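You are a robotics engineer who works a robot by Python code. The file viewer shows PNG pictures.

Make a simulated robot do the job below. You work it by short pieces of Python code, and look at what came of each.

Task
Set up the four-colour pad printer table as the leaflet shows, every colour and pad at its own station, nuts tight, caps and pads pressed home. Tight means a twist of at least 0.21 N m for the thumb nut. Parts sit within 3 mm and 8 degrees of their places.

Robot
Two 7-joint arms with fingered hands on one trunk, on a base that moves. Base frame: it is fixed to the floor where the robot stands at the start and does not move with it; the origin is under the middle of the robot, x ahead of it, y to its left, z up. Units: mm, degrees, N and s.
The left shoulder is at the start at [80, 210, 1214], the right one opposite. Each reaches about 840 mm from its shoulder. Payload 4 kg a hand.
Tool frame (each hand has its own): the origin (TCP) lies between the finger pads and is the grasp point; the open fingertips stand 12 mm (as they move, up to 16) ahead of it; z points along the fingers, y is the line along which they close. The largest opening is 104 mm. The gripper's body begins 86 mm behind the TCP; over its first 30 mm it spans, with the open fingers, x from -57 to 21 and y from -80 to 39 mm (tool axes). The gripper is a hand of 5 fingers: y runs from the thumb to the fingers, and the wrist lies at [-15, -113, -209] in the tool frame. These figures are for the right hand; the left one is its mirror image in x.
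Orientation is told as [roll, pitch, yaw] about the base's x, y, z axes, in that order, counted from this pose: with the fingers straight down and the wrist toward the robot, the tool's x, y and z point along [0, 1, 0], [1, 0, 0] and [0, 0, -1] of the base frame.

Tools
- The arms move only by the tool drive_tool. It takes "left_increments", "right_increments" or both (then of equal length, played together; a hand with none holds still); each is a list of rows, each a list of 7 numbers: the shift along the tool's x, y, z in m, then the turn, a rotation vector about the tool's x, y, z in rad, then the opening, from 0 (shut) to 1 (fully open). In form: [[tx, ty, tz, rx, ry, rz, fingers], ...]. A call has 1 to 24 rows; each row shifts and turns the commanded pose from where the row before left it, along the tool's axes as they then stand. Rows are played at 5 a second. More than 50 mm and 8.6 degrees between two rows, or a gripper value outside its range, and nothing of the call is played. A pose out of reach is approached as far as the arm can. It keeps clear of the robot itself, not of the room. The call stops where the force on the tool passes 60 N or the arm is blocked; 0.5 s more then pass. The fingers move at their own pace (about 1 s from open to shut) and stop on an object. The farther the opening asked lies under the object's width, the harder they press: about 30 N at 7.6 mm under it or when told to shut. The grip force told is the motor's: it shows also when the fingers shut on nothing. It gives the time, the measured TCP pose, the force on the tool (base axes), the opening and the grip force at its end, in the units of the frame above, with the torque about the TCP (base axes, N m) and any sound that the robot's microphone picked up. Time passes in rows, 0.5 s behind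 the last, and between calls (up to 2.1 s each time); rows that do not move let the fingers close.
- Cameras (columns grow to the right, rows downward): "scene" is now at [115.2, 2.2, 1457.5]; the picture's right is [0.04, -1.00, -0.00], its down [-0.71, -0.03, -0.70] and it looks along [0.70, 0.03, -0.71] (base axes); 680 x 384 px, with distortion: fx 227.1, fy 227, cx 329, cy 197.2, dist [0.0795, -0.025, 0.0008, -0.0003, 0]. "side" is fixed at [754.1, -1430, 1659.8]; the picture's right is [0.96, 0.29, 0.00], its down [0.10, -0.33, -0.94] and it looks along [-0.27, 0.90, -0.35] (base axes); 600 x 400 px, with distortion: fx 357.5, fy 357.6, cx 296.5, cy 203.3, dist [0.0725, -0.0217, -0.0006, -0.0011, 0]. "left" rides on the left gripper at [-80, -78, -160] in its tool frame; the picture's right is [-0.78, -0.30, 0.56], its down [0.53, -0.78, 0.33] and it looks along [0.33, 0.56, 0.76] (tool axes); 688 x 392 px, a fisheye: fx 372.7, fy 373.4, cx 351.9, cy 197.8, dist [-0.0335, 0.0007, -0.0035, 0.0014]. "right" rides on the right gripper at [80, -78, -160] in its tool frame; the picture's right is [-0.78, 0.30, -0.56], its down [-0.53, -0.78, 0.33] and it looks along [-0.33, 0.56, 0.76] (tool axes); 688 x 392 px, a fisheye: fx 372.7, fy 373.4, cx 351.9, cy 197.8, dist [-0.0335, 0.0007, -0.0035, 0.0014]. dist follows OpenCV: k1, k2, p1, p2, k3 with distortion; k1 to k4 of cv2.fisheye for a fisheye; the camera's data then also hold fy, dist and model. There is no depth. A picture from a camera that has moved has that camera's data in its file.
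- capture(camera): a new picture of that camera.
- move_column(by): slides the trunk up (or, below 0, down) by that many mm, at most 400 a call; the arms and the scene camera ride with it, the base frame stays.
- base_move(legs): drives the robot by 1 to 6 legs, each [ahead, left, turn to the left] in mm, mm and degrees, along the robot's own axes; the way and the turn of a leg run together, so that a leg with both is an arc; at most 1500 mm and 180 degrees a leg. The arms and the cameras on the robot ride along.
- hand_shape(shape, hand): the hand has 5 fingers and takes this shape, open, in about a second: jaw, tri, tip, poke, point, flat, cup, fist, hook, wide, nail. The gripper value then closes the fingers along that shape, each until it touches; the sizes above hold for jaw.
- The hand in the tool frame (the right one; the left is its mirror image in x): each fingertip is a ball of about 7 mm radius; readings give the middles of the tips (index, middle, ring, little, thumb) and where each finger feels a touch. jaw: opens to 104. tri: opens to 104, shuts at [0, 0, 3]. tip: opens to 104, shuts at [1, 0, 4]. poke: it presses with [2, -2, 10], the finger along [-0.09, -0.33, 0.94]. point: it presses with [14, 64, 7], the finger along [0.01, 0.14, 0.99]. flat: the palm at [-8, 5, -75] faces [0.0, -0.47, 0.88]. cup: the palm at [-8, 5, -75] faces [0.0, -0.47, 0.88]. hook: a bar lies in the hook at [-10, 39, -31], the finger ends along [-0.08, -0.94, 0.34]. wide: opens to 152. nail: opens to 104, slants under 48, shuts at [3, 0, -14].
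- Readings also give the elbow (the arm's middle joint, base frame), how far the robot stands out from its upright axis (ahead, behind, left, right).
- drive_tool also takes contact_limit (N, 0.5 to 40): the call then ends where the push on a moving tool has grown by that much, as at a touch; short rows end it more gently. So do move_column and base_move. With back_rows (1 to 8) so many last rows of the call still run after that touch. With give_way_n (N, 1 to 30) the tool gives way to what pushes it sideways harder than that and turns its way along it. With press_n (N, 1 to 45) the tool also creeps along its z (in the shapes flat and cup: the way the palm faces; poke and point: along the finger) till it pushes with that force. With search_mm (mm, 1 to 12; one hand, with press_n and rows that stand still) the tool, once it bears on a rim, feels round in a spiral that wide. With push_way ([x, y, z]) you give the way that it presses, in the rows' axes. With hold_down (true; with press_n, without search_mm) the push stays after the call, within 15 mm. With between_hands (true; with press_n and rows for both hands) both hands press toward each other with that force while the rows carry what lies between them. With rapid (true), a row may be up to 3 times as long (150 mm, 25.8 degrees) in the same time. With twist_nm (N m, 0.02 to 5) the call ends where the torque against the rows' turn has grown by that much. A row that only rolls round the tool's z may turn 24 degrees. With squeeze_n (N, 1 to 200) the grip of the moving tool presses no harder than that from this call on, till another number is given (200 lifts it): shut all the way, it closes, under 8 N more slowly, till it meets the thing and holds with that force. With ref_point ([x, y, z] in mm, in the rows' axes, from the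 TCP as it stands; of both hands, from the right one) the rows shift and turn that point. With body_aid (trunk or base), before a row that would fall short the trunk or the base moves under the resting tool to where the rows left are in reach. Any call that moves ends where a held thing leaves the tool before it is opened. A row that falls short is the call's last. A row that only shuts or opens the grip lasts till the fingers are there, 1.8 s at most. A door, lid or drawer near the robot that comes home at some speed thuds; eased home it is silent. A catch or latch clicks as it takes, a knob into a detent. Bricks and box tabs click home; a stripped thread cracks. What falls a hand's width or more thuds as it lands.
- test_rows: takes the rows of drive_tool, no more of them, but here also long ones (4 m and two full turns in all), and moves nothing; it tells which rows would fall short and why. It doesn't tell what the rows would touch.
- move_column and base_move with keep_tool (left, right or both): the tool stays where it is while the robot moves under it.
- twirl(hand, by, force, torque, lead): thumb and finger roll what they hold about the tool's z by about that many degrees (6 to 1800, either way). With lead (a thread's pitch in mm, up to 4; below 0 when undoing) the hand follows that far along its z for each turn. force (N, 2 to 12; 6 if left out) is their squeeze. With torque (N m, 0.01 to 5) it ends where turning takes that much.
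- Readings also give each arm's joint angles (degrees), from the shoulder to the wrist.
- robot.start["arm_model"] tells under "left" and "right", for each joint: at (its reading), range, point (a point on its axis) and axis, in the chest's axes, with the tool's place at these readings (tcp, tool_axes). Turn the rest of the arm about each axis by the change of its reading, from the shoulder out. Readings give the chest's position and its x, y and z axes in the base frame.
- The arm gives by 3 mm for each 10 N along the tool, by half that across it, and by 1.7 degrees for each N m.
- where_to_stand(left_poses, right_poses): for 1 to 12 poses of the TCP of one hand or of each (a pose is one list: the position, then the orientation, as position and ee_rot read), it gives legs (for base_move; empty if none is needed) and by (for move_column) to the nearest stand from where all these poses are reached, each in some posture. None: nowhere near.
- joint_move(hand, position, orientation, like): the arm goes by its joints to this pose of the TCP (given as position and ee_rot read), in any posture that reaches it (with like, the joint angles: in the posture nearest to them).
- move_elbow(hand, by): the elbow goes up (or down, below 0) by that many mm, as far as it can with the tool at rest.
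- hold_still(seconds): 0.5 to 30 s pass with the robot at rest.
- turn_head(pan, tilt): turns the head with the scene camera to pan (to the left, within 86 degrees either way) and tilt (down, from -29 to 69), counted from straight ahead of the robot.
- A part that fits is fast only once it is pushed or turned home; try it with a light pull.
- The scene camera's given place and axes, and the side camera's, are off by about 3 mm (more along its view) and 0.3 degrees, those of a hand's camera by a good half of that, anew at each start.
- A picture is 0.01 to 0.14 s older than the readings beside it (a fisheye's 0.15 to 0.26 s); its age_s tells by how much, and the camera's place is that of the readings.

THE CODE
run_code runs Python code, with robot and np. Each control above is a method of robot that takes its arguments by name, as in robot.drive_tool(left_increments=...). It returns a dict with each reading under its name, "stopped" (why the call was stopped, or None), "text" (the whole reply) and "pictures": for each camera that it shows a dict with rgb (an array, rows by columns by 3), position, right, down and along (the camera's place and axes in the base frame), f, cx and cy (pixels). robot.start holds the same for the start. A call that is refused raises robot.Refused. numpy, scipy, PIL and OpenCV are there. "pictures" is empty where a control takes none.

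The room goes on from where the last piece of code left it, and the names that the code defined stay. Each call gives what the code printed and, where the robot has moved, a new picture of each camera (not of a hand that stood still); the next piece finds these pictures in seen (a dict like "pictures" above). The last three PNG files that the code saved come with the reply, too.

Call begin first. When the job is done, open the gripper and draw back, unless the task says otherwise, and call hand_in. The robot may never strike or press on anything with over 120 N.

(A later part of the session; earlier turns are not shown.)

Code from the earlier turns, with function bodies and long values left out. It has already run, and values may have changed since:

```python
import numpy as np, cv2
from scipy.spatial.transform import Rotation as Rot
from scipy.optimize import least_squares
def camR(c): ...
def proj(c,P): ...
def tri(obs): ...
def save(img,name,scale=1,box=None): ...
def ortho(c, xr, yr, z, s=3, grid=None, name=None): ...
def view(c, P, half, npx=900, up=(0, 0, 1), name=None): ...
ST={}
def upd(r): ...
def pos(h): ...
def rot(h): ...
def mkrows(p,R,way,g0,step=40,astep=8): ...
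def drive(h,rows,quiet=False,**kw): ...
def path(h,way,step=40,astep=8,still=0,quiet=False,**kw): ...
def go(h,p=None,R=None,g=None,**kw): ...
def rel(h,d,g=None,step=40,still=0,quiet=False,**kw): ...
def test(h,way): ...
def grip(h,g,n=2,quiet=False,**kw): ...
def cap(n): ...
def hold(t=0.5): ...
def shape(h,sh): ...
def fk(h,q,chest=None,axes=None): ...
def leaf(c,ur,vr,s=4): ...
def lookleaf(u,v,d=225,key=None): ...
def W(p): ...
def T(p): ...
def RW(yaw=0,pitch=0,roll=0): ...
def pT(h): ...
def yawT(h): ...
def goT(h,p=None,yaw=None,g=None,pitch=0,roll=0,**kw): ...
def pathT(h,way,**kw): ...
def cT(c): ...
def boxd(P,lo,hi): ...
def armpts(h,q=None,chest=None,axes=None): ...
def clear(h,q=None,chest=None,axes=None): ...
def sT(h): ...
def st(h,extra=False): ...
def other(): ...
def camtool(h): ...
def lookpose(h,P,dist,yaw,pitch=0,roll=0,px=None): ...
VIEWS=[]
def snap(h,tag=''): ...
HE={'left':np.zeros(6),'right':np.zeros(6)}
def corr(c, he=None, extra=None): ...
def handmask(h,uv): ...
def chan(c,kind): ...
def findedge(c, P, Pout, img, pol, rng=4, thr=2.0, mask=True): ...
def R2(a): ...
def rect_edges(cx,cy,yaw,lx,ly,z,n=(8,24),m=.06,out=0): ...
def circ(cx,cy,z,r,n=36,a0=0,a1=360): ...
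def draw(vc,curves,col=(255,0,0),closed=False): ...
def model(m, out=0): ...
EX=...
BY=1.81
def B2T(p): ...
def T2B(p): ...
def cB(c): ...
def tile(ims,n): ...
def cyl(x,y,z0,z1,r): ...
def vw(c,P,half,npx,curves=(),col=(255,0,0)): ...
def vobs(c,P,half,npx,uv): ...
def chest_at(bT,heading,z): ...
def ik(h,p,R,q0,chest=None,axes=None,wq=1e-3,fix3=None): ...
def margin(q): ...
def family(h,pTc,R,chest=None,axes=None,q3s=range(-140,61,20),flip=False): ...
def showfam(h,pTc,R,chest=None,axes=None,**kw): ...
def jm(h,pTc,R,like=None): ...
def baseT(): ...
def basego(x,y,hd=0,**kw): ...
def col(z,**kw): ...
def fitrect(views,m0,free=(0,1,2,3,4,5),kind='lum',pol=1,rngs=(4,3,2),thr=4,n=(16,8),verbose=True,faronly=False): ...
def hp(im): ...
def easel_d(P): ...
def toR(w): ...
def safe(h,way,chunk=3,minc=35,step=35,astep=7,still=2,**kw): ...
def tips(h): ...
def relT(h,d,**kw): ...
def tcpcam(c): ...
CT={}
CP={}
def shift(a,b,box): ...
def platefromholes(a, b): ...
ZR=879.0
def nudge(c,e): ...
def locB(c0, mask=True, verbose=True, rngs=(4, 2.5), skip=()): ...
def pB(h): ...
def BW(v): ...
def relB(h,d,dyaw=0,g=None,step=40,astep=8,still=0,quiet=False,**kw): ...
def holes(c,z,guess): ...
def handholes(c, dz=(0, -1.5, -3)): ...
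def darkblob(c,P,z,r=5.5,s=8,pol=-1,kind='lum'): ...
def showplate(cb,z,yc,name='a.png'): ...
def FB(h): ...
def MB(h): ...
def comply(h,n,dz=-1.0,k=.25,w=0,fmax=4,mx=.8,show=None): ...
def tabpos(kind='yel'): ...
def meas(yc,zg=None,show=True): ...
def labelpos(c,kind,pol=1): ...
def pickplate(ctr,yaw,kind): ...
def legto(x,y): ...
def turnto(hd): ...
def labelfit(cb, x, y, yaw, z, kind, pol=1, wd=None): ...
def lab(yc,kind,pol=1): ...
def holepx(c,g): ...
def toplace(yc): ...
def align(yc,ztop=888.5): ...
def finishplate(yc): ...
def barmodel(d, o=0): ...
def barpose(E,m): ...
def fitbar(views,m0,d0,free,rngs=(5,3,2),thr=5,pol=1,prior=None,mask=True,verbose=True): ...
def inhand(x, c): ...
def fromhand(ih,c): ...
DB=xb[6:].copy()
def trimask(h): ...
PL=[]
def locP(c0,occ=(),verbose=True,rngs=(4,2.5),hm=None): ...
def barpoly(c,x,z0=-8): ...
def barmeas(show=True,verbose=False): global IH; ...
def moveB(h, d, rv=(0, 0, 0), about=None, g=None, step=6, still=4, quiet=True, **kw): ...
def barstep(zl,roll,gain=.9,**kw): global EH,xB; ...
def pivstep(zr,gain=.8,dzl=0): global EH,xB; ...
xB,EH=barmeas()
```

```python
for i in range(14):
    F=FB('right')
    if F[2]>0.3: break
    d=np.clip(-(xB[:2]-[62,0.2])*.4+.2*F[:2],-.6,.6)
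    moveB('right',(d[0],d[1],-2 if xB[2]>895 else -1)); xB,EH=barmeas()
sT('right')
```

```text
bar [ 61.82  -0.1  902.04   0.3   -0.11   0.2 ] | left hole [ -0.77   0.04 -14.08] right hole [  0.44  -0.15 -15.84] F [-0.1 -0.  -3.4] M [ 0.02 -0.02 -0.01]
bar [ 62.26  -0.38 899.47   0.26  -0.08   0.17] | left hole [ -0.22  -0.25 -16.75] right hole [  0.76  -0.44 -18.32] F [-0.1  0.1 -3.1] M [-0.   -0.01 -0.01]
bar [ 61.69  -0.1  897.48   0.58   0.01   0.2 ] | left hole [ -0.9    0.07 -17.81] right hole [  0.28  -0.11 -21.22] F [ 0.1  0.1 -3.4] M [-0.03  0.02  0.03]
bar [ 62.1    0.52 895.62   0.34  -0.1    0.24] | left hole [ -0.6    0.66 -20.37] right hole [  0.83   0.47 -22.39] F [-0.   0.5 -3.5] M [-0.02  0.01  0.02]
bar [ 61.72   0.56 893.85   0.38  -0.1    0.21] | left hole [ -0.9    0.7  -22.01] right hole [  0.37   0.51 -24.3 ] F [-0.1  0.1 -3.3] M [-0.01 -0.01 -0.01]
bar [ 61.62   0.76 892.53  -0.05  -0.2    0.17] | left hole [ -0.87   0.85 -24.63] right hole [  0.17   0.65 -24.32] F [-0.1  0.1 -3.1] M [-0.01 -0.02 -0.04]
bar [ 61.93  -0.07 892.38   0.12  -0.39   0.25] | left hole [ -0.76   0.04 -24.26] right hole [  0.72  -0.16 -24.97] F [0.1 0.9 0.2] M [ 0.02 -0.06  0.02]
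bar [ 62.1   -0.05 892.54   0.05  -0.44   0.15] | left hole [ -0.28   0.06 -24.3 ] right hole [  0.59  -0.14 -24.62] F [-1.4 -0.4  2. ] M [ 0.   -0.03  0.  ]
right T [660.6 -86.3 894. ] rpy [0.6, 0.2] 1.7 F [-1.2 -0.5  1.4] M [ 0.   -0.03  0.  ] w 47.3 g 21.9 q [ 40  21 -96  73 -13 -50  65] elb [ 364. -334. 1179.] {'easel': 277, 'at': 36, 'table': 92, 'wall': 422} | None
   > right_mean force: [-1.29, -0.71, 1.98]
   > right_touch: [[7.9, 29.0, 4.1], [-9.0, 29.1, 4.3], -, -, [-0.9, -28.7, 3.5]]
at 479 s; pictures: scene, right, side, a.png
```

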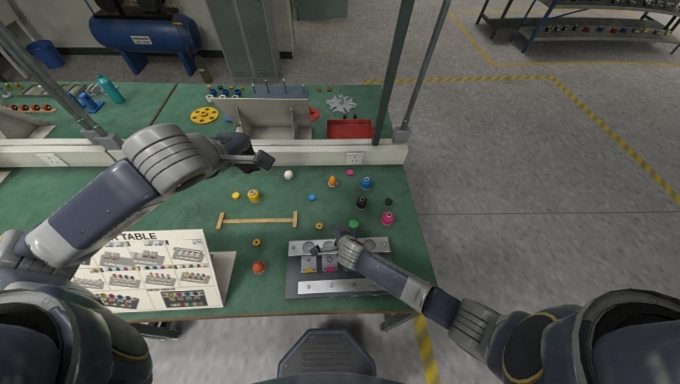

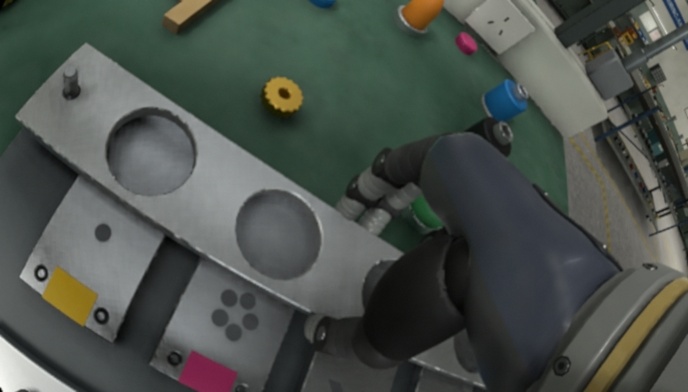

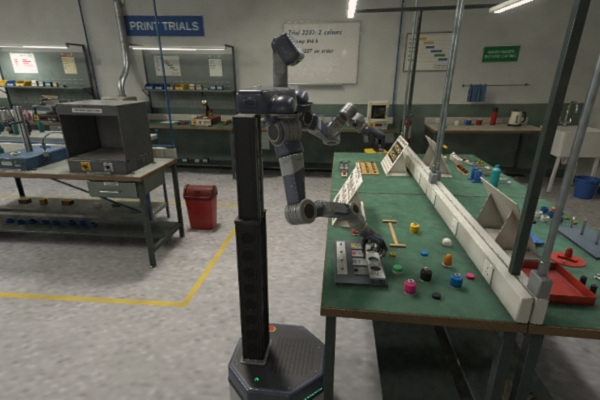

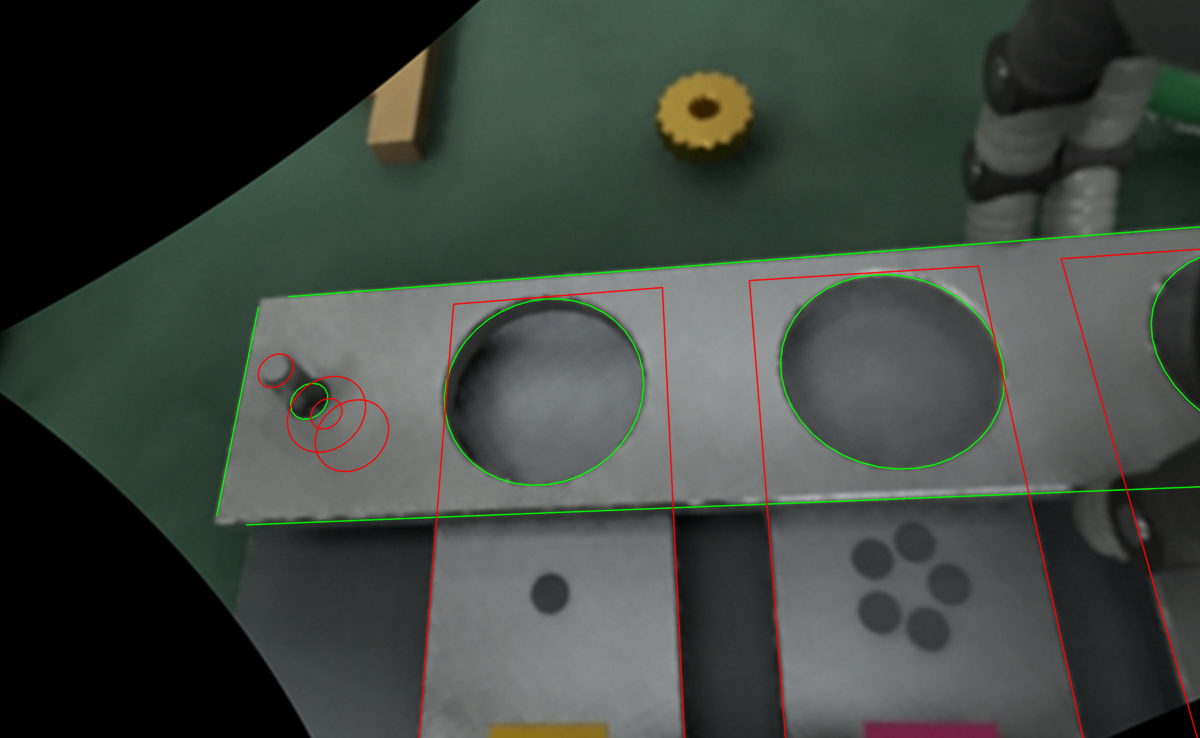

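```python
grip('right',72/104,n=4)
relB('right',(0,0,50),step=8,contact_limit=6)
safe('right',[(B2T([20,-170,985]),BY)],still=4)
raw=snap('right','barR'); cbR=locP(raw,[barpoly(cB(corr(raw)),np.array([62,0,892.4,0,0,0]))]); 
XBAR=fitbar([cbR],np.array([62,0,892.4,0,0,0]),DB,[0,1,2,3,4,5],mask=trimask('right'))
safe('right',[((740,-50,945),0)],still=4); n1=corr(snap('right','nut'))
safe('right',[((775,-10,925),0)],still=4); n2=corr(snap('right','nut'))
save(tile([vw(cbR,(62,-170,895),35,450,cyl(62,-170,892.4,909,4)),vw(n1,(767,-3,858),25,450),vw(n2,(767,-3,858),25,450)],3),'a.png')
```

```text
right T [660.9 -86.4 893.8] rpy [0.7, 0.2] 1.7 F [ 0.1 -0.4  0.3] M [-0.02 -0.01  0.02] w 72.7 g 0.1 q [ 40  21 -96  73 -13 -50  65] elb [ 364. -334. 1179.] {'easel': 277, 'at': 36, 'table': 92, 'wall': 422} | None
   > right_mean force: [-0.05, 0.02, -0.2]
right T [660.9 -86.7 942.1] rpy [0.7, 0.2] 1.7 F [ 0.6 -0.2  0.2] M [ 0.03  0.   -0.01] w 72.7 g 0.1 q [ 44  22 -98  83 -10 -58  60] elb [ 360. -342. 1183.] {'easel': 278, 'at': 36, 'table': 141, 'wall': 429} | None
min easel 367 | right T [ 625.2 -255.2  983.2] rpy [0.1, -0.2] 1.8 F [-0.4 -0.2 -0.5] M [-0.   -0.02 -0.05] w 72.7 g 0.1 q [  84   47 -128  102    6  -47   56] elb [ 298. -476. 1261.] {'easel': 452, 'at': 36, 'table': 182, 'wall': 473} | None
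   > right_mean force: [-0.06, -0.21, -0.14]
locP [-2.06  0.27  0.6  -0.14 -0.05  0.07] [(0, 12), (2, 15), (4, 21), (5, 36), (6, 3), (10, 4), (12, 7), (14, 9), (15, 7), (16, 10), (18, 9), (19, 9), (20, 7), (22, 9), (23, 9)] med 0.19
[ 62.87  -0.06 892.17  -0.21  -0.47  -0.03] [375.89  58.21  23.    76.15   4.61 170.22] n 210 med 0.1
min easel 244 | right T [739.7 -54.2 946.1] rpy [-0.1, -0.2] 0.0 F [ 0.1 -0.3  1. ] M [-0.02  0.01  0.01] w 72.7 g 0.2 q [ 15  36 -82  66   2 -57  69] elb [ 457. -313. 1215.] {'easel': 244, 'at': 36, 'table': 147, 'wall': 353} | None
   > right_mean force: [0.35, 0.14, -0.3]
min easel 208 | right T [774.  -10.9 925.4] rpy [0.0, 0.3] 0.1 F [ 0.4 -0.4 -0.7] M [ 0.03  0.   -0.02] w 72.7 g 0.0 q [ -3  43 -75  47   7 -49  72] elb [ 498. -259. 1236.] {'easel': 208, 'at': 36, 'table': 125, 'wall': 313} | None
   > right_mean force: [0.13, 0.12, -0.08]
at 494 s; pictures: scene, right, side, a.png
```

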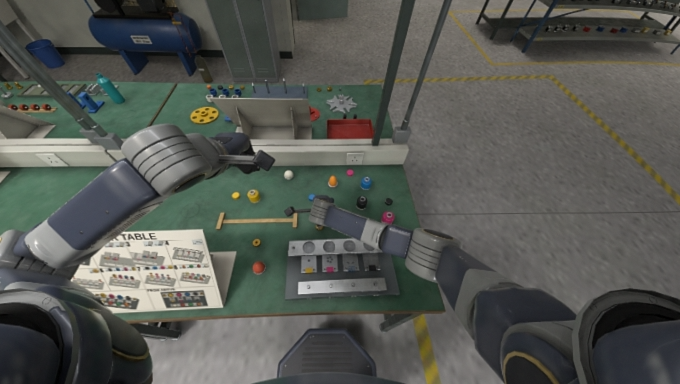

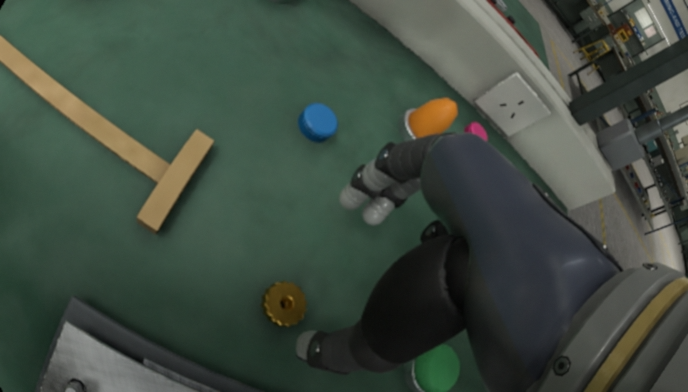

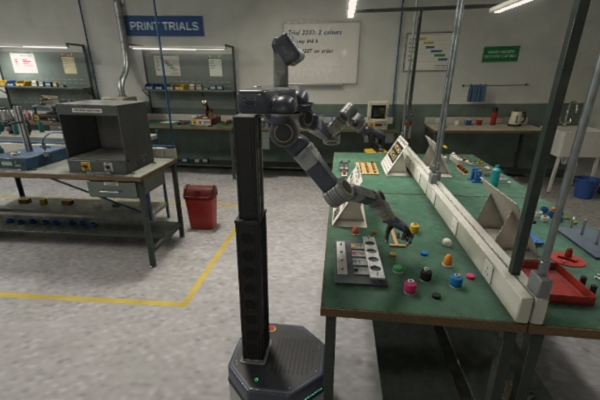

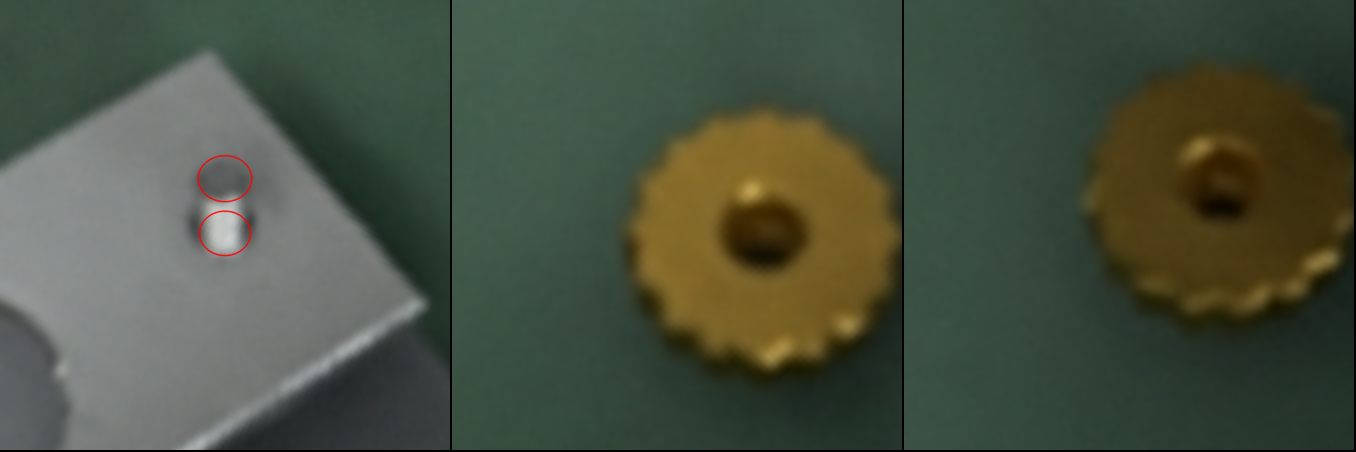

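```python
def fitcirc(views,m0,free=(0,1,2,3),kind='yel',pol=1,rngs=(6,4,2.5),thr=3,arc='far',mask=None,verbose=True,n=48):
    m=np.array(m0,float); free=list(free)
    for rng in rngs:
        O=[]
        for c in views:
            E=circ(*m,n,0,359.9); Eo=circ(m[0],m[1],m[2],m[3]+1,n,0,359.9)
            mk=mask if mask is not None else (trimask(c['hand']) if c.get('hand') in HE else False)
            uv,nn,ok=findedge(c,E,Eo,chan(c,kind),pol,rng,thr,mk)
            d=E-c['position']; d[:,2]=0; d/=np.linalg.norm(d,axis=1)[:,None]; cs=((Eo-E)*d).sum(1)
            if arc=='far': ok&=cs>-.1
            elif arc=='near': ok&=cs<.1
            O.append((c,uv,nn,ok))
        def res(v):
            mm=m.copy(); mm[free]=v; E=circ(*mm,n,0,359.9)
            return np.concatenate([((proj(c,E)-uv)*nn).sum(1)[ok] for c,uv,nn,ok in O])
        S=least_squares(res,m[free],loss='soft_l1',f_scale=.4); m[free]=S.x
    if verbose: print(m,'n',len(S.fun),'med',round(np.median(np.abs(S.fun)),2))
    return m
o=[vobs(n1,(767,-3,858),25,450,(312,232)),vobs(n2,(767,-3,858),25,450,(314,180))]
print(tri(o))
vs=[corr(VIEWS[i],extra=EX[i]) for i in (1,7,9,10)]
mN=fitcirc([n1,n2]+vs,(763,-14,861,15))
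save(tile([vw(c,(mN[0],mN[1],856),25,330,cyl(mN[0],mN[1],850,mN[2],15)) for c in vs+[n1,n2]],3),'a.png')
for name,p,b in (('R',B2T([62,-170,918]),(220,-40,0)),('R',B2T([62,-170,918]),(260,-40,0)),('L',B2T([62,170,918]),(260,100,0))):
    ch,ax=chest_at(b,b[2],1400); print(name,b)
    for yaw in (180,150,120,60,0,-60,-90,-120):
        fam=family('right',p,RW(yaw),ch,ax,q3s=(-125,-100,-70))
        fam=[q for q in fam if q[5]<0]
        print('  ',yaw,[(np.round(q).astype(int).tolist(),clear('right',q,ch,ax)['easel']) for q in sorted(fam,key=margin)[-1:]])
```

```text
(array([761.43, -11.41, 864.23]), [[0.8, -2.8], [0.7, 2.8]])
[760.29 -10.8  864.94  14.72] n 110 med 0.26
R (220, -40, 0)
   180 [([21, 62, -100, 39, 92, -97, -159], 503)]
   150 [([30, 61, -100, 41, 103, -90, -139], 525)]
   120 [([43, 59, -100, 51, 107, -78, -116], 532)]
   60 [([69, 23, -70, 79, 55, -72, -68], 531)]
   0 [([69, 55, -125, 96, 9, -46, 70], 444)]
   -60 [([43, 12, -70, 86, -25, -88, 87], 410)]
   -90 [([30, 50, -100, 73, 31, -102, 144], 388)]
   -120 [([22, 57, -100, 59, 56, -102, 167], 403)]
R (260, -40, 0)
   180 [([30, 59, -100, 54, 87, -97, -152], 503)]
   150 [([39, 58, -100, 55, 97, -89, -133], 525)]
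   120 [([52, 55, -100, 63, 99, -78, -112], 532)]
   60 [([82, 10, -70, 87, 45, -80, -76], 531)]
   0 []
   -60 [([58, -7, -70, 93, -42, -80, 75], 410)]
   -90 [([38, 42, -100, 82, 20, -107, 143], 388)]
   -120 [([29, 52, -100, 70, 50, -107, 171], 403)]
L (260, 100, 0)
   180 [([-3, 62, -100, 40, 105, -89, -138], 174)]
   150 [([10, 59, -100, 51, 108, -76, -115], 186)]
   120 [([25, 54, -100, 66, 100, -61, -88], 192)]
   60 [([50, 3, -70, 90, 28, -64, -45], 191)]
   0 [([35, -7, -70, 93, -30, -61, 41], 105)]
   -60 [([-4, 51, -100, 71, 34, -102, 147], 74)]
   -90 [([-12, 58, -100, 57, 59, -102, 168], 48)]
   -120 []
at 494 s; pictures: a.png
```

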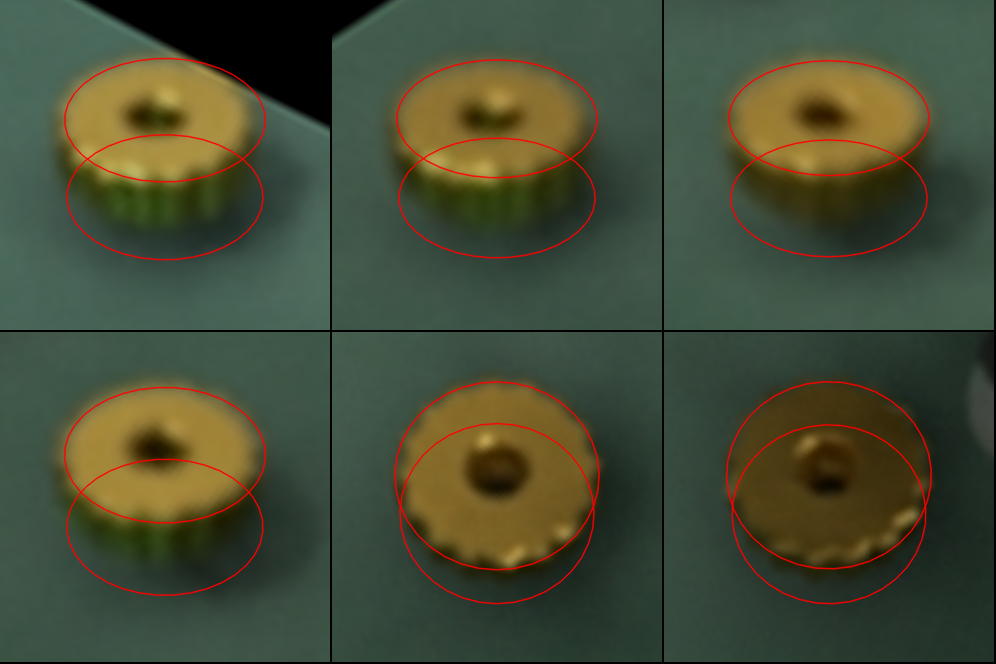

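```python
safe('right',[((740,-40,980),10)],still=0)
legto(262,-40); col(1400); sT('left')
safe('right',[((750,-60,990),50),((760,-11,960),90),((760,-11,900),90,46/104)],still=4); tips('right')
c=corr(snap('right','nut')); mN1=fitcirc([c],mN,free=(0,1,3)); print(tcpcam(VIEWS[-1])[0])
save(vw(c,(mN[0],mN[1],860),40,600,[circ(*mN1,40,0,359.9)]),'a.png')
```

```text
min easel 239 | right T [740.1 -35.6 979.9] rpy [0.2, -0.3] 10.1 F [ 0.2 -0.5  0.8] M [-0.   -0.02  0.02] w 72.7 g 0.0 q [ 17  39 -83  72   8 -56  58] elb [ 465. -323. 1230.] {'easel': 239, 'at': 36, 'table': 179, 'wall': 361} | None
[260.   -41.17  -1.1 ] None
chest [267.6, 9.3, 1398.9] None
left T [ 720.4  133.4 1237.1] rpy [0.1, -10.2] -0.9 F [-0.2  0.3 -0.5] M [-0.02  0.02 -0.02] w 0.0 g 0.0 q [ 55  68 -71 128  40 -94  55] elb [ 491.  400. 1280.] {'easel': 142, 'at': 8, 'table': 316, 'wall': 518} | None
min easel 287 | right T [758.2  -7.6 899.1] rpy [0.0, 0.0] 89.9 F [-0.7  0.3  0.4] M [0.02 0.02 0.01] w 44.4 g 0.0 q [ 10  52 -86  46  97 -48 -71] elb [ 563. -315. 1216.] {'easel': 303, 'at': 35, 'table': 99, 'wall': 299} | None
   > right_mean force: [0.33, -0.18, -0.16]
[[6.8, 30.4, 4.0], [-8.7, 29.7, 3.8], [-24.7, -7.7, -56.0], [-36.2, -8.1, -61.6], [-0.6, -31.2, 4.5]]
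[760.69  -9.1  864.94  13.98] n 28 med 0.24
[758.4   -6.42 898.9 ]
at 504 s; pictures: scene, right, left, side, a.png
```

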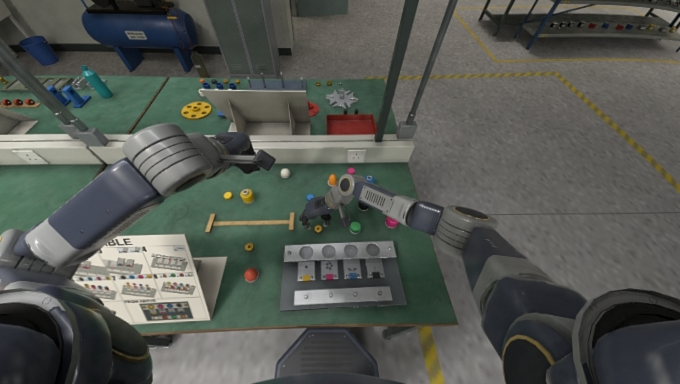

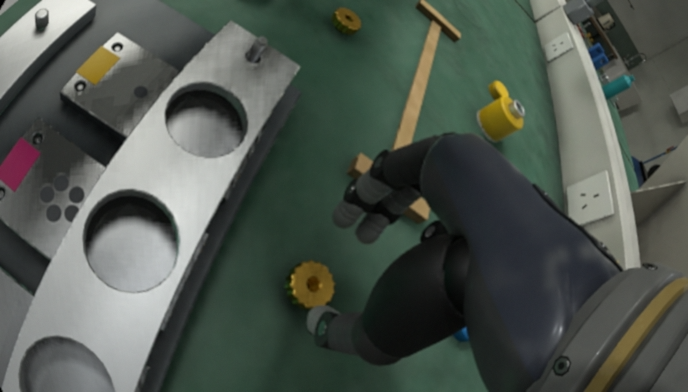

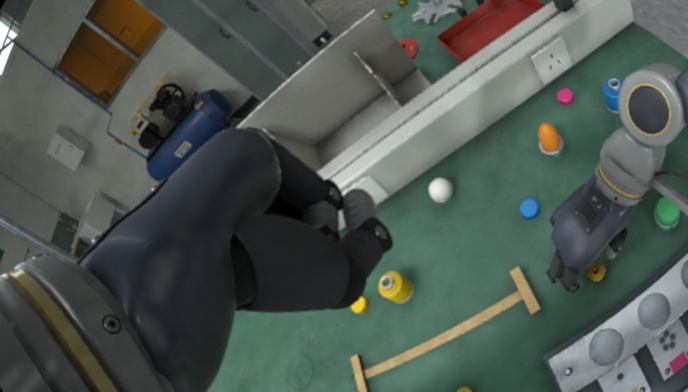

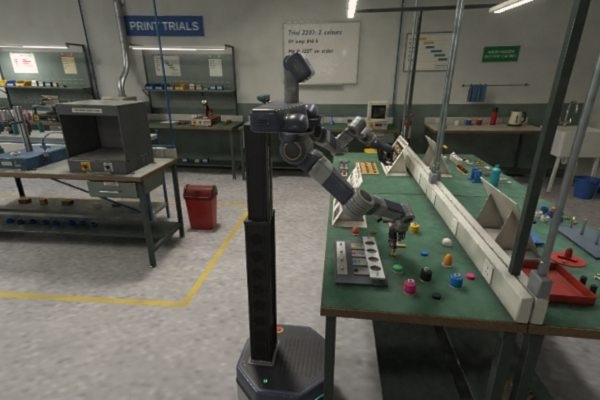

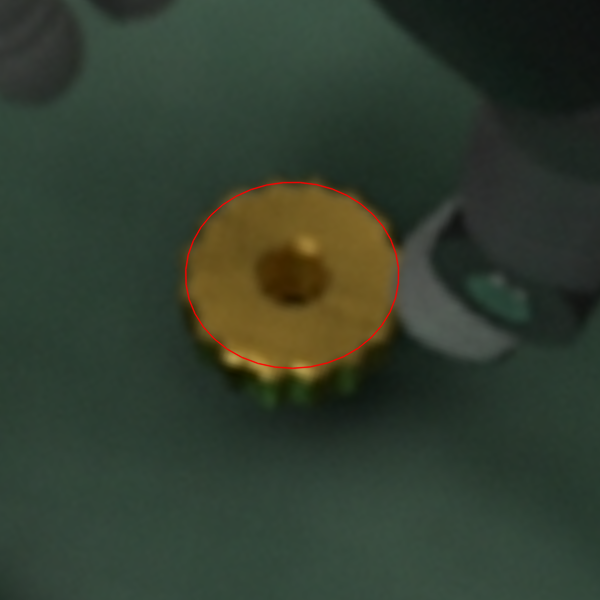

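```python
relT('right',(1.6,-3.6,-24),step=8,still=4,contact_limit=3)
c=corr(snap('right','nut')); mN1=fitcirc([c],mN1,free=(0,1,3)); tc=tcpcam(VIEWS[-1])[0]; print(tc)
relT('right',(mN1[0]-.7-tc[0],mN1[1]-1-tc[1],863.8-(tc[2]+pT('right')[2])/2),step=3,still=4,contact_limit=2)
c=corr(snap('right','nut')); mN1=fitcirc([c],mN1,free=(0,1,3)); tc=tcpcam(VIEWS[-1])[0]; print(tc)
drive('right',[[0,0,0,0,0,0,15/104]]*6,squeeze_n=12); tips('right')
c0=snap('right','g')
relT('right',(0,0,25),step=5,still=5)
c1=snap('right','l')
save(np.hstack([c['rgb'][190:340,270:420] for c in (c0,c1)]),'a.png',4)
```

```text
right T [763.4 -13.8 875.4] rpy [0.0, 0.0] 89.9 F [-0.2 -0.2  0.5] M [ 0.02 -0.    0.  ] w 44.4 g 0.0 q [  7  50 -83  39  99 -48 -78] elb [ 562. -302. 1206.] {'easel': 310, 'at': 35, 'table': 74, 'wall': 288} | None
   > right_mean force: [-0.11, -0.12, 0.06]
[760.61 -10.87 864.94  14.37] n 28 med 0.24
[763.37 -13.76 874.53]
right T [758.4 -11.9 864. ] rpy [0.0, 0.0] 89.9 F [0.3 0.6 0. ] M [-0.02 -0.02  0.02] w 44.4 g 0.0 q [  6  49 -82  37  99 -47 -79] elb [ 558. -300. 1201.] {'easel': 307, 'at': 35, 'table': 63, 'wall': 290} | None
   > right_mean force: [0.06, -0.11, -0.13]
[759.45 -10.35 864.94  14.48] n 17 med 0.28
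[758.47 -11.75 862.47]
right T [758.5 -11.9 864. ] rpy [0.0, 0.0] 89.9 F [ 0.1  0.1 -0.3] M [-0.02  0.03  0.02] w 23.1 g 8.8 q [  6  49 -82  37  99 -47 -79] elb [ 558. -300. 1201.] {'easel': 307, 'at': 35, 'table': 63, 'wall': 290} | None
   > right_mean force: [-0.08, -0.06, 0.07]
   > right_touch: [[5.4, 12.5, 4.2], [-7.2, 13.5, 4.5], -, -, [-1.4, -15.4, 3.4]]
[[8.6, 16.7, 3.9], [-8.2, 18.8, 4.3], [-24.6, -5.5, -64.7], [-37.1, -6.0, -69.2], [0.1, -19.7, 3.3]]
right T [757.4 -11.6 888.6] rpy [0.0, 0.0] 89.9 F [-0.1  0.3 -0.6] M [-0.   -0.02 -0.01] w 23.1 g 8.0 q [ 10  51 -84  44  96 -48 -73] elb [ 561. -309. 1208.] {'easel': 307, 'at': 35, 'table': 88, 'wall': 297} | None
   > right_mean force: [-0.07, -0.22, -0.54]
   > right_touch: [[4.5, 12.1, 4.0], [-7.5, 14.4, 4.0], -, -, [-1.1, -14.6, 2.6]]
at 512 s; pictures: scene, right, side, a.png
```

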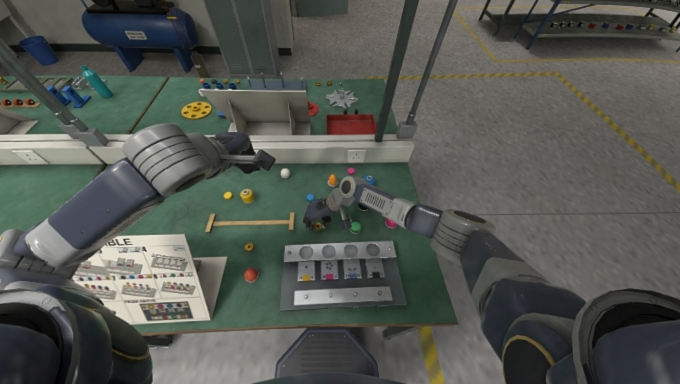

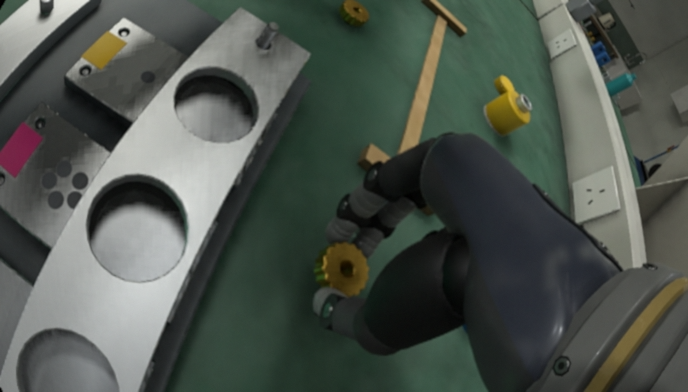

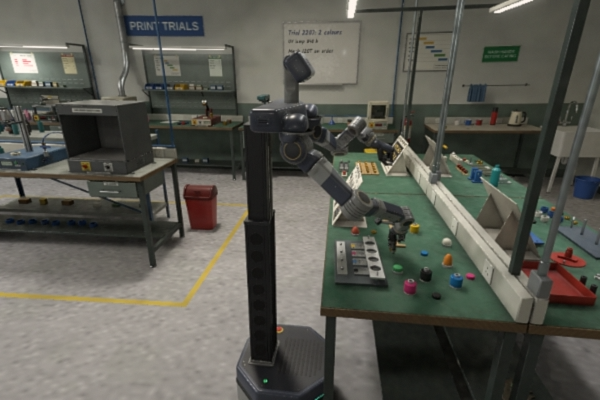

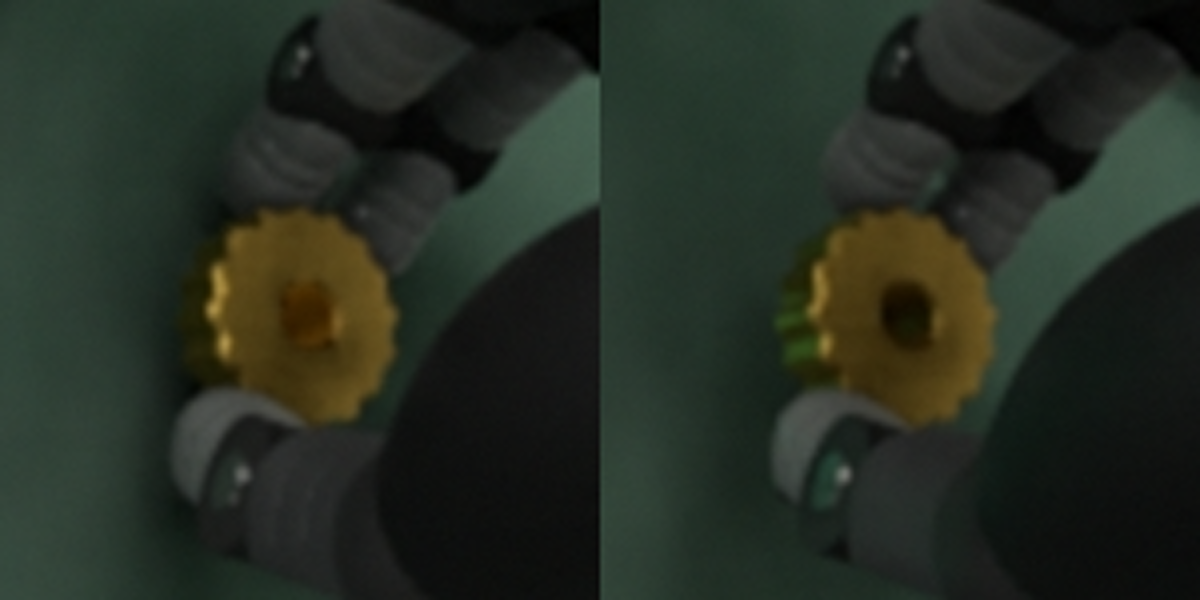

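```python
grip('right',0,n=3,squeeze_n=12)
def toolcam(raw):
    # the corrected camera in the tool's own frame
    h=raw['hand']; d=dict(raw); Rc=CT[h]; e=HE[h]
    d['position']=CP[h]+Rc@e[:3]; R=Rc@Rot.from_rotvec(np.radians(e[3:])).as_matrix(); d['right'],d['down'],d['along']=R.T; return d
def toolB(cb):
    h=cb['hand']; ct=toolcam(cb); R=camR(cb)@camR(ct).T; return cb['position']-R@ct['position'],R
def nutinhand(raw,z=-1.8,verbose=True):
    ct=toolcam(raw); m=fitcirc([ct],(-1,0,z,14.4),free=(0,1,3),mask=False,verbose=False,rngs=(5,3,2))
    hc=darkblob(ct,m[:2],z,r=7,kind='yel')
    if verbose: print('nut in hand',m,'hole',hc)
    return m,hc
for v in (c0,c1,snap('right')): 
    for z in(-1.,-2.5): nutinhand(v,z)
XB0=np.array([62.4,0,892.4,0,0,0.05])
def locF(c0,occ=(),verbose=True,rngs=(5,2.5),hm=None,bigholes=(0,1,2,3)):
    c=cB(corr(c0)); e=np.zeros(6); L=chan(c,'lum'); G=chan(c,'gr'); hm=hm or trimask(c0['hand']); bp=barpoly(c,XB0)
    def mk(occ):
        def mask(uv):
            ok=hm(uv)
            for poly in occ: ok&=np.array([cv2.pointPolygonTest(poly,(float(u),float(v)),True)<-5 for u,v in uv])
            return ok
        return mask
    def EE(o):
        E=rect_edges(0,0,0,209.85,390.3,866.3,n=(30,50),out=o)+rect_edges(-74.06,0.1,0,39.75,299.6,ZR,n=(10,60),m=.04,out=o)
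        for m in PL: E+=rect_edges(*m,n=(20,10),m=.03,out=o)
        B=barpose(barmodel(DB,o),XB0)
        return E+B[:4]+[B[4+k] for k in bigholes]
    E=EE(0); Eo=EE(2)
    for rng in rngs:
        cc=nudge(c,e); O=[]
        for j in range(len(E)):
            far=((Eo[j]-E[j])*(E[j]-cc['position'])).sum(1)>15
            if j<4 and not far.any(): continue
            uv,n,ok=findedge(cc,E[j],Eo[j],L if j>=4 else G,1 if j>=4 else -1,rng,4 if j>=4 else 2.0,mk(list(occ)+([bp] if j<24 else [])))
            if j>=28: ok&=far
            if ok.sum()>2: O.append((j,uv,n,ok))
        def res(x):
            cc=nudge(c,x)
            return np.concatenate([((proj(cc,E[j])-uv)*n).sum(1)[ok]/.6 for j,uv,n,ok in O]+[x/[1,1,1,.1,.1,.1]])
        S=least_squares(res,e,loss='soft_l1'); e=S.x
    if verbose: print('locF',e,[(j,int(ok.sum())) for j,_,_,ok in O],'med',round(np.median(np.abs(S.fun))*.6,2))
    return nudge(c,e)
safe('right',[((750,-20,975),90),((700,-180,985),110),(B2T([62,-170,975]),140),(B2T([62,-170,955]),165)],still=4)
raw=snap('right','n'); cb=locF(raw); print(toolB(cb)[0],pB('right'))
save(vw(cb,(62,-170,915),60,800,cyl(62,-170,892.4,909,4)+barpose(barmodel(DB),XB0)),'a.png')
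```

```text
right T [757.3 -11.6 888.5] rpy [0.0, 0.0] 89.9 F [-0.2  0.2 -0.3] M [ 0.02 -0.    0.01] w 23.5 g 8.9 q [ 10  51 -84  44  96 -48 -73] elb [ 561. -309. 1208.] {'easel': 307, 'at': 35, 'table': 88, 'wall': 296} | None
   > right_mean force: [0.07, -0.05, -0.62]
   > right_touch: [[5.5, 12.2, 4.4], [-6.5, 13.5, 4.3], -, -, [-1.1, -15.2, 3.2]]
nut in hand [-1.48  0.38 -1.   14.53] hole [-1.57  4.26]
nut in hand [-0.73 -0.33 -2.5  14.4 ] hole [-0.76  3.52]
nut in hand [-1.39  0.29 -1.   14.51] hole [-1.66  0.23]
nut in hand [-0.64 -0.42 -2.5  14.38] hole [-0.9  -0.48]
nut in hand [-1.43  0.28 -1.   14.5 ] hole [-1.58  0.28]
nut in hand [-0.67 -0.42 -2.5  14.36] hole [-0.83 -0.43]
min easel 320 | right T [ 664.  -255.9  954.7] rpy [0.0, 0.3] 165.1 F [ 0.7  0.1 -0.3] M [-0.02 -0.01  0.  ] w 22.1 g 8.4 q [  36   64 -101   61   96  -96 -139] elb [ 544. -430. 1269.] {'easel': 521, 'at': 35, 'table': 156, 'wall': 336} | None
   > right_mean force: [0.08, 0.04, -0.6]
   > right_touch: [[4.6, 13.3, 3.4], [-7.1, 14.3, 4.3], -, -, [-1.2, -15.4, 2.4]]
locF [-0.84 -0.48  0.35  0.04  0.02 -0.15] [(0, 13), (4, 10), (5, 4), (6, 10), (22, 8), (24, 8), (25, 5), (26, 12), (28, 5)] med 0.24
[  61.48 -170.17  956.32] [  60.72 -170.34  954.7 ]
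at 520 s; pictures: scene, right, side, a.png
```

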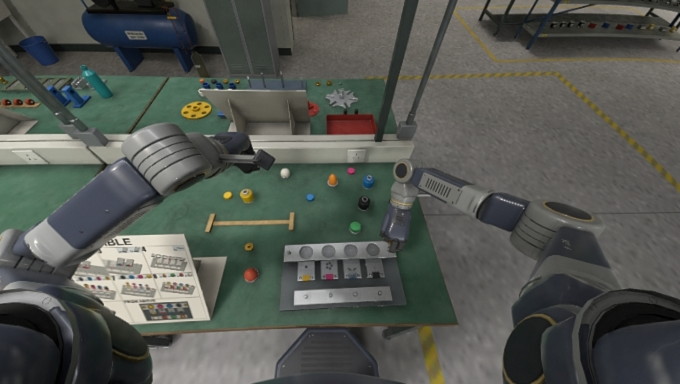

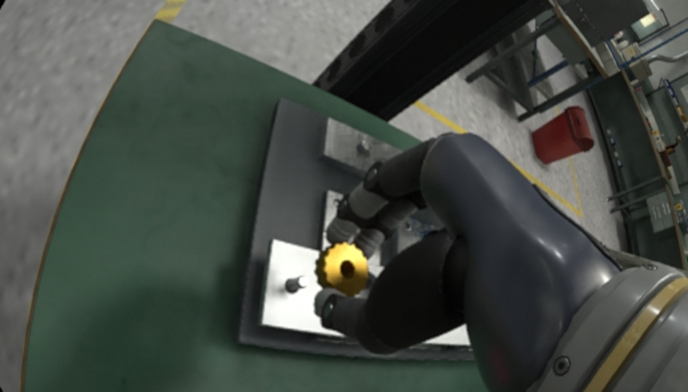

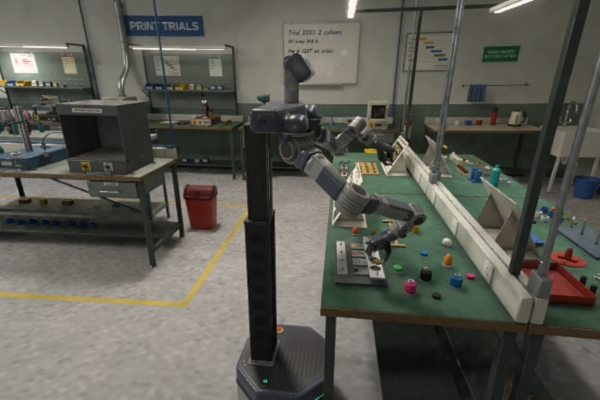

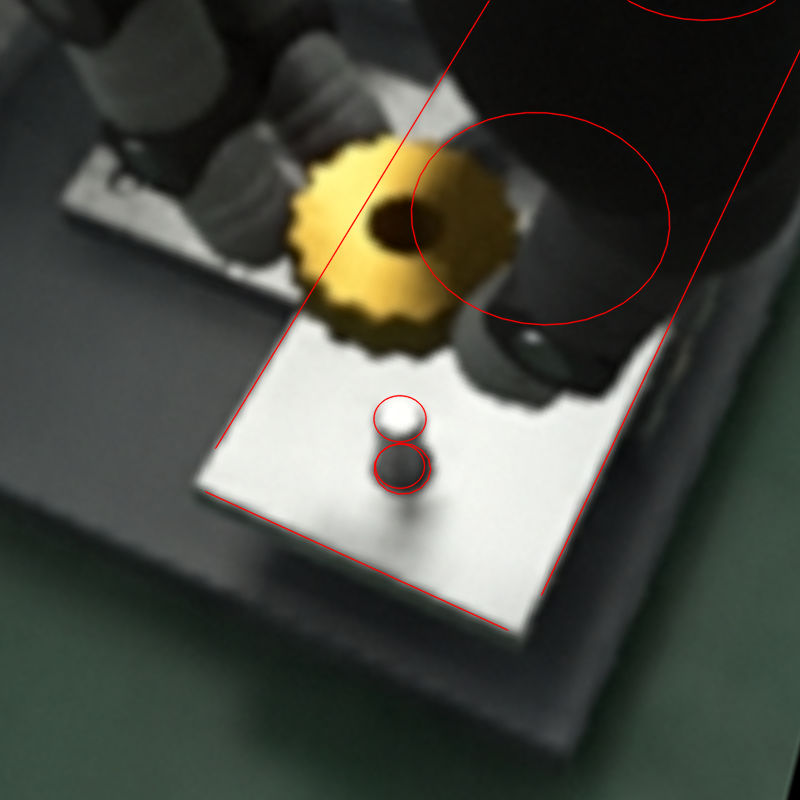

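```python
def nuterr(sy,zt=-1.8,show=True):
    raw=snap('right','n'); cb=locF(raw,verbose=False); m,hc=nutinhand(raw,zt,False); p,R=toolB(cb)
    nb=p+R@[m[0],m[1],zt+14.6]; e=nb-[62,sy,909]
    print('nut in hand',m[:2],'bottom err',e,'tilt',np.degrees(R[:2,2]),'F',np.round(FB('right'),1),'M',np.round(MB('right'),2),'w',ST['right_width'],'z',pB('right')[2])
    if show: save(vw(cb,(62,sy,915),45,700,cyl(62,sy,892.4,909,4)+barpose(barmodel(DB),XB0)),'a.png')
    return e,m
e,mh=nuterr(-170)
moveB('right',(-e[0],-e[1],6-e[2]),step=8); e,mh=nuterr(-170)
for i in range(3):
    moveB('right',(-e[0]*.8,-e[1]*.8,(2.5-e[2])*.8)); e,mh=nuterr(-170)
    if np.abs(e[:2]).max()<.4 and e[2]<3.5: break
```

```text
nut in hand [-1.42  0.08] bottom err [-0.12  1.23 34.62] tilt [0.16 0.21] F [ 0.1  0.  -0.6] M [-0.02 -0.01  0.  ] w 22.1 z 954.7
nut in hand [-1.43  0.65] bottom err [0.52 0.39 5.12] tilt [0.24 0.1 ] F [-0.   0.1 -0.6] M [ 0.02 -0.02  0.  ] w 22.1 z 926.5
nut in hand [-1.34  0.65] bottom err [ 0.83 -0.38  3.2 ] tilt [0.2  0.08] F [ 0.1 -0.2 -0.7] M [-0.03  0.02  0.03] w 22.1 z 925.4
nut in hand [-1.38  0.63] bottom err [-0.39  1.08  1.82] tilt [0.18 0.16] F [-0.2 -0.1 -0.4] M [ 0.02 -0.   -0.02] w 22.1 z 925.1
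nut in hand [-1.37  0.64] bottom err [ 0.05 -0.68  2.93] tilt [0.23 0.1 ] F [-0.   0.1 -0.6] M [ 0.01 -0.    0.01] w 22.1 z 924.7
at 525 s; pictures: scene, right, side, a.png
```

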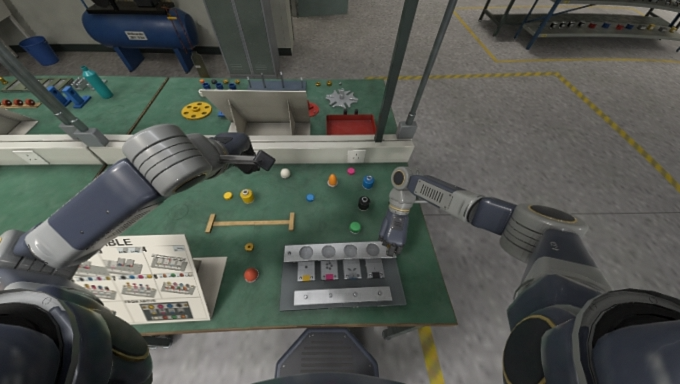

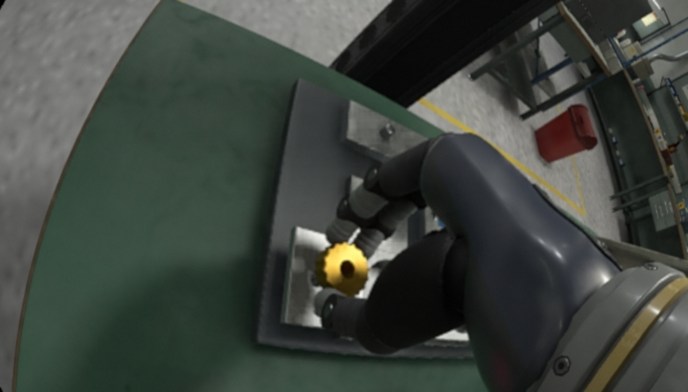

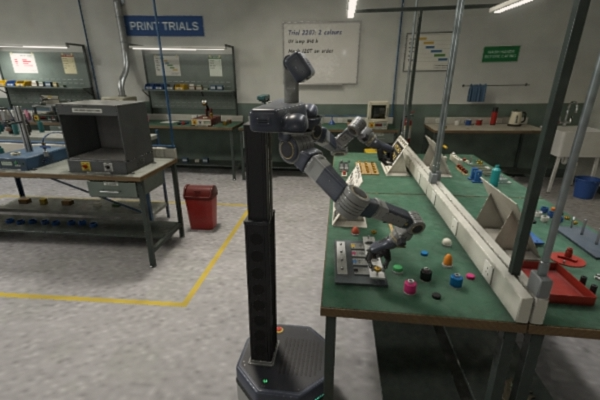

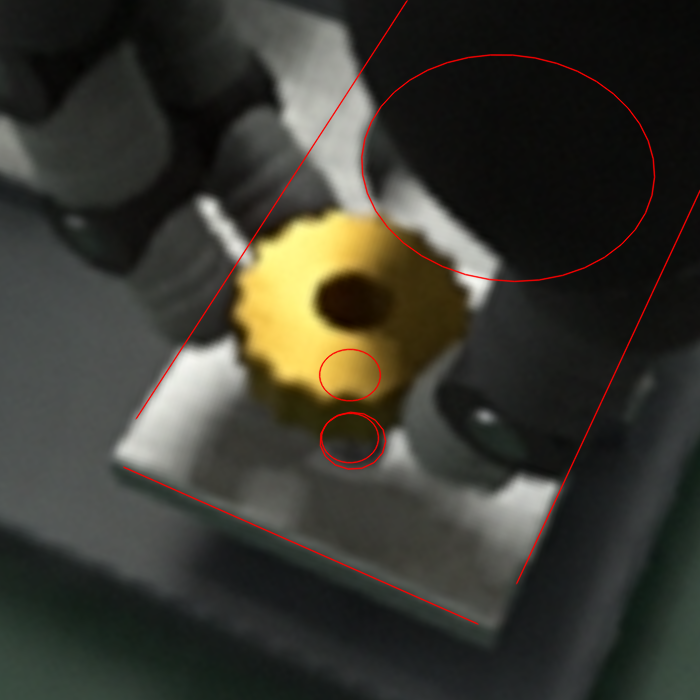

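```python
for i in range(12):
    F=FB('right')
    if F[2]>1.0: break
    d=np.clip(-e[:2]*.5,-.6,.6) if e[2]>-1 else np.clip(.25*F[:2],-.5,.5)
    moveB('right',(d[0],d[1],-1.0)); e,mh=nuterr(-170)
sT('right')
```

```text
nut in hand [-1.36  0.67] bottom err [ 0.14 -0.44  2.03] tilt [0.25 0.09] F [-0.1 -0.  -0.4] M [ 0.01 -0.   -0.02] w 22.1 z 924.2
nut in hand [-1.35  0.64] bottom err [0.2  0.92 0.75] tilt [0.17 0.14] F [-0.3 -0.3 -0.1] M [ 0.02 -0.02 -0.05] w 22.1 z 923.1
nut in hand [-1.36  0.6 ] bottom err [ 0.42 -0.08  0.17] tilt [0.2  0.11] F [ 0.1 -0.  -0.8] M [-0.03  0.01 -0.01] w 22.1 z 921.3
nut in hand [-1.25  0.39] bottom err [-0.28  0.   -0.67] tilt [0.18 0.05] F [ 0.2  0.1 -0.8] M [-0.02  0.01  0.01] w 22.1 z 921.5
nut in hand [-1.88  1.53] bottom err [-0.57  0.07 -0.96] tilt [0.13 0.07] F [-1.3  1.3 -0.8] M [0.04 0.02 0.02] w 21.3 z 921.8
nut in hand [-1.72  1.69] bottom err [-0.59  0.51 -2.42] tilt [0.05 0.05] F [-2.4  0.8  0.7] M [ 0.02 -0.01 -0.01] w 21.3 z 920.3
nut in hand [-0.99  0.54] bottom err [-0.49 -0.3  -3.33] tilt [0.19 0.16] F [-0.2  0.6 -0.5] M [ 0.04  0.01 -0.01] w 21.2 z 919.5
nut in hand [-1.01  0.63] bottom err [-0.59 -0.43 -4.48] tilt [0.18 0.17] F [-0.3  0.6 -0.3] M [-0.01 -0.02  0.01] w 21.2 z 917.8
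nut in hand [-0.94  0.63] bottom err [-0.14 -0.47 -5.84] tilt [0.15 0.02] F [ 0.1  0.1 -0.6] M [ 0.01 -0.   -0.02] w 21.2 z 917.0
nut in hand [-0.95  0.71] bottom err [-1.09 -0.22 -7.46] tilt [0.27 0.11] F [ 0.1  0.2 -0.4] M [0.01 0.04 0.03] w 21.2 z 915.1
nut in hand [-1.    0.58] bottom err [-0.78  0.17 -8.69] tilt [0.17 0.13] F [-0.1  0.  -0.5] M [0.03 0.03 0.  ] w 21.2 z 914.0
nut in hand [-1.01  0.64] bottom err [-0.74  0.28 -9.42] tilt [0.18 0.15] F [ 0.2  0.1 -0.6] M [ 0.01  0.04 -0.02] w 21.2 z 914.1
right T [ 666.5 -256.6  914.1] rpy [0.0, 0.3] 165.1 F [-0.3  0.2 -0.6] M [ 0.01  0.04 -0.02] w 21.2 g 12.2 q [  33   60 -102   53   94  -92 -144] elb [ 539. -415. 1251.] {'easel': 521, 'at': 35, 'table': 114, 'wall': 315} | None
   > right_mean force: [0.13, 0.16, -0.6]
   > right_touch: [[5.9, 13.4, 4.4], [-7.2, 14.5, 4.0], -, -, [-0.4, -14.5, 3.4]]
at 539 s; pictures: scene, right, side, a.png
```

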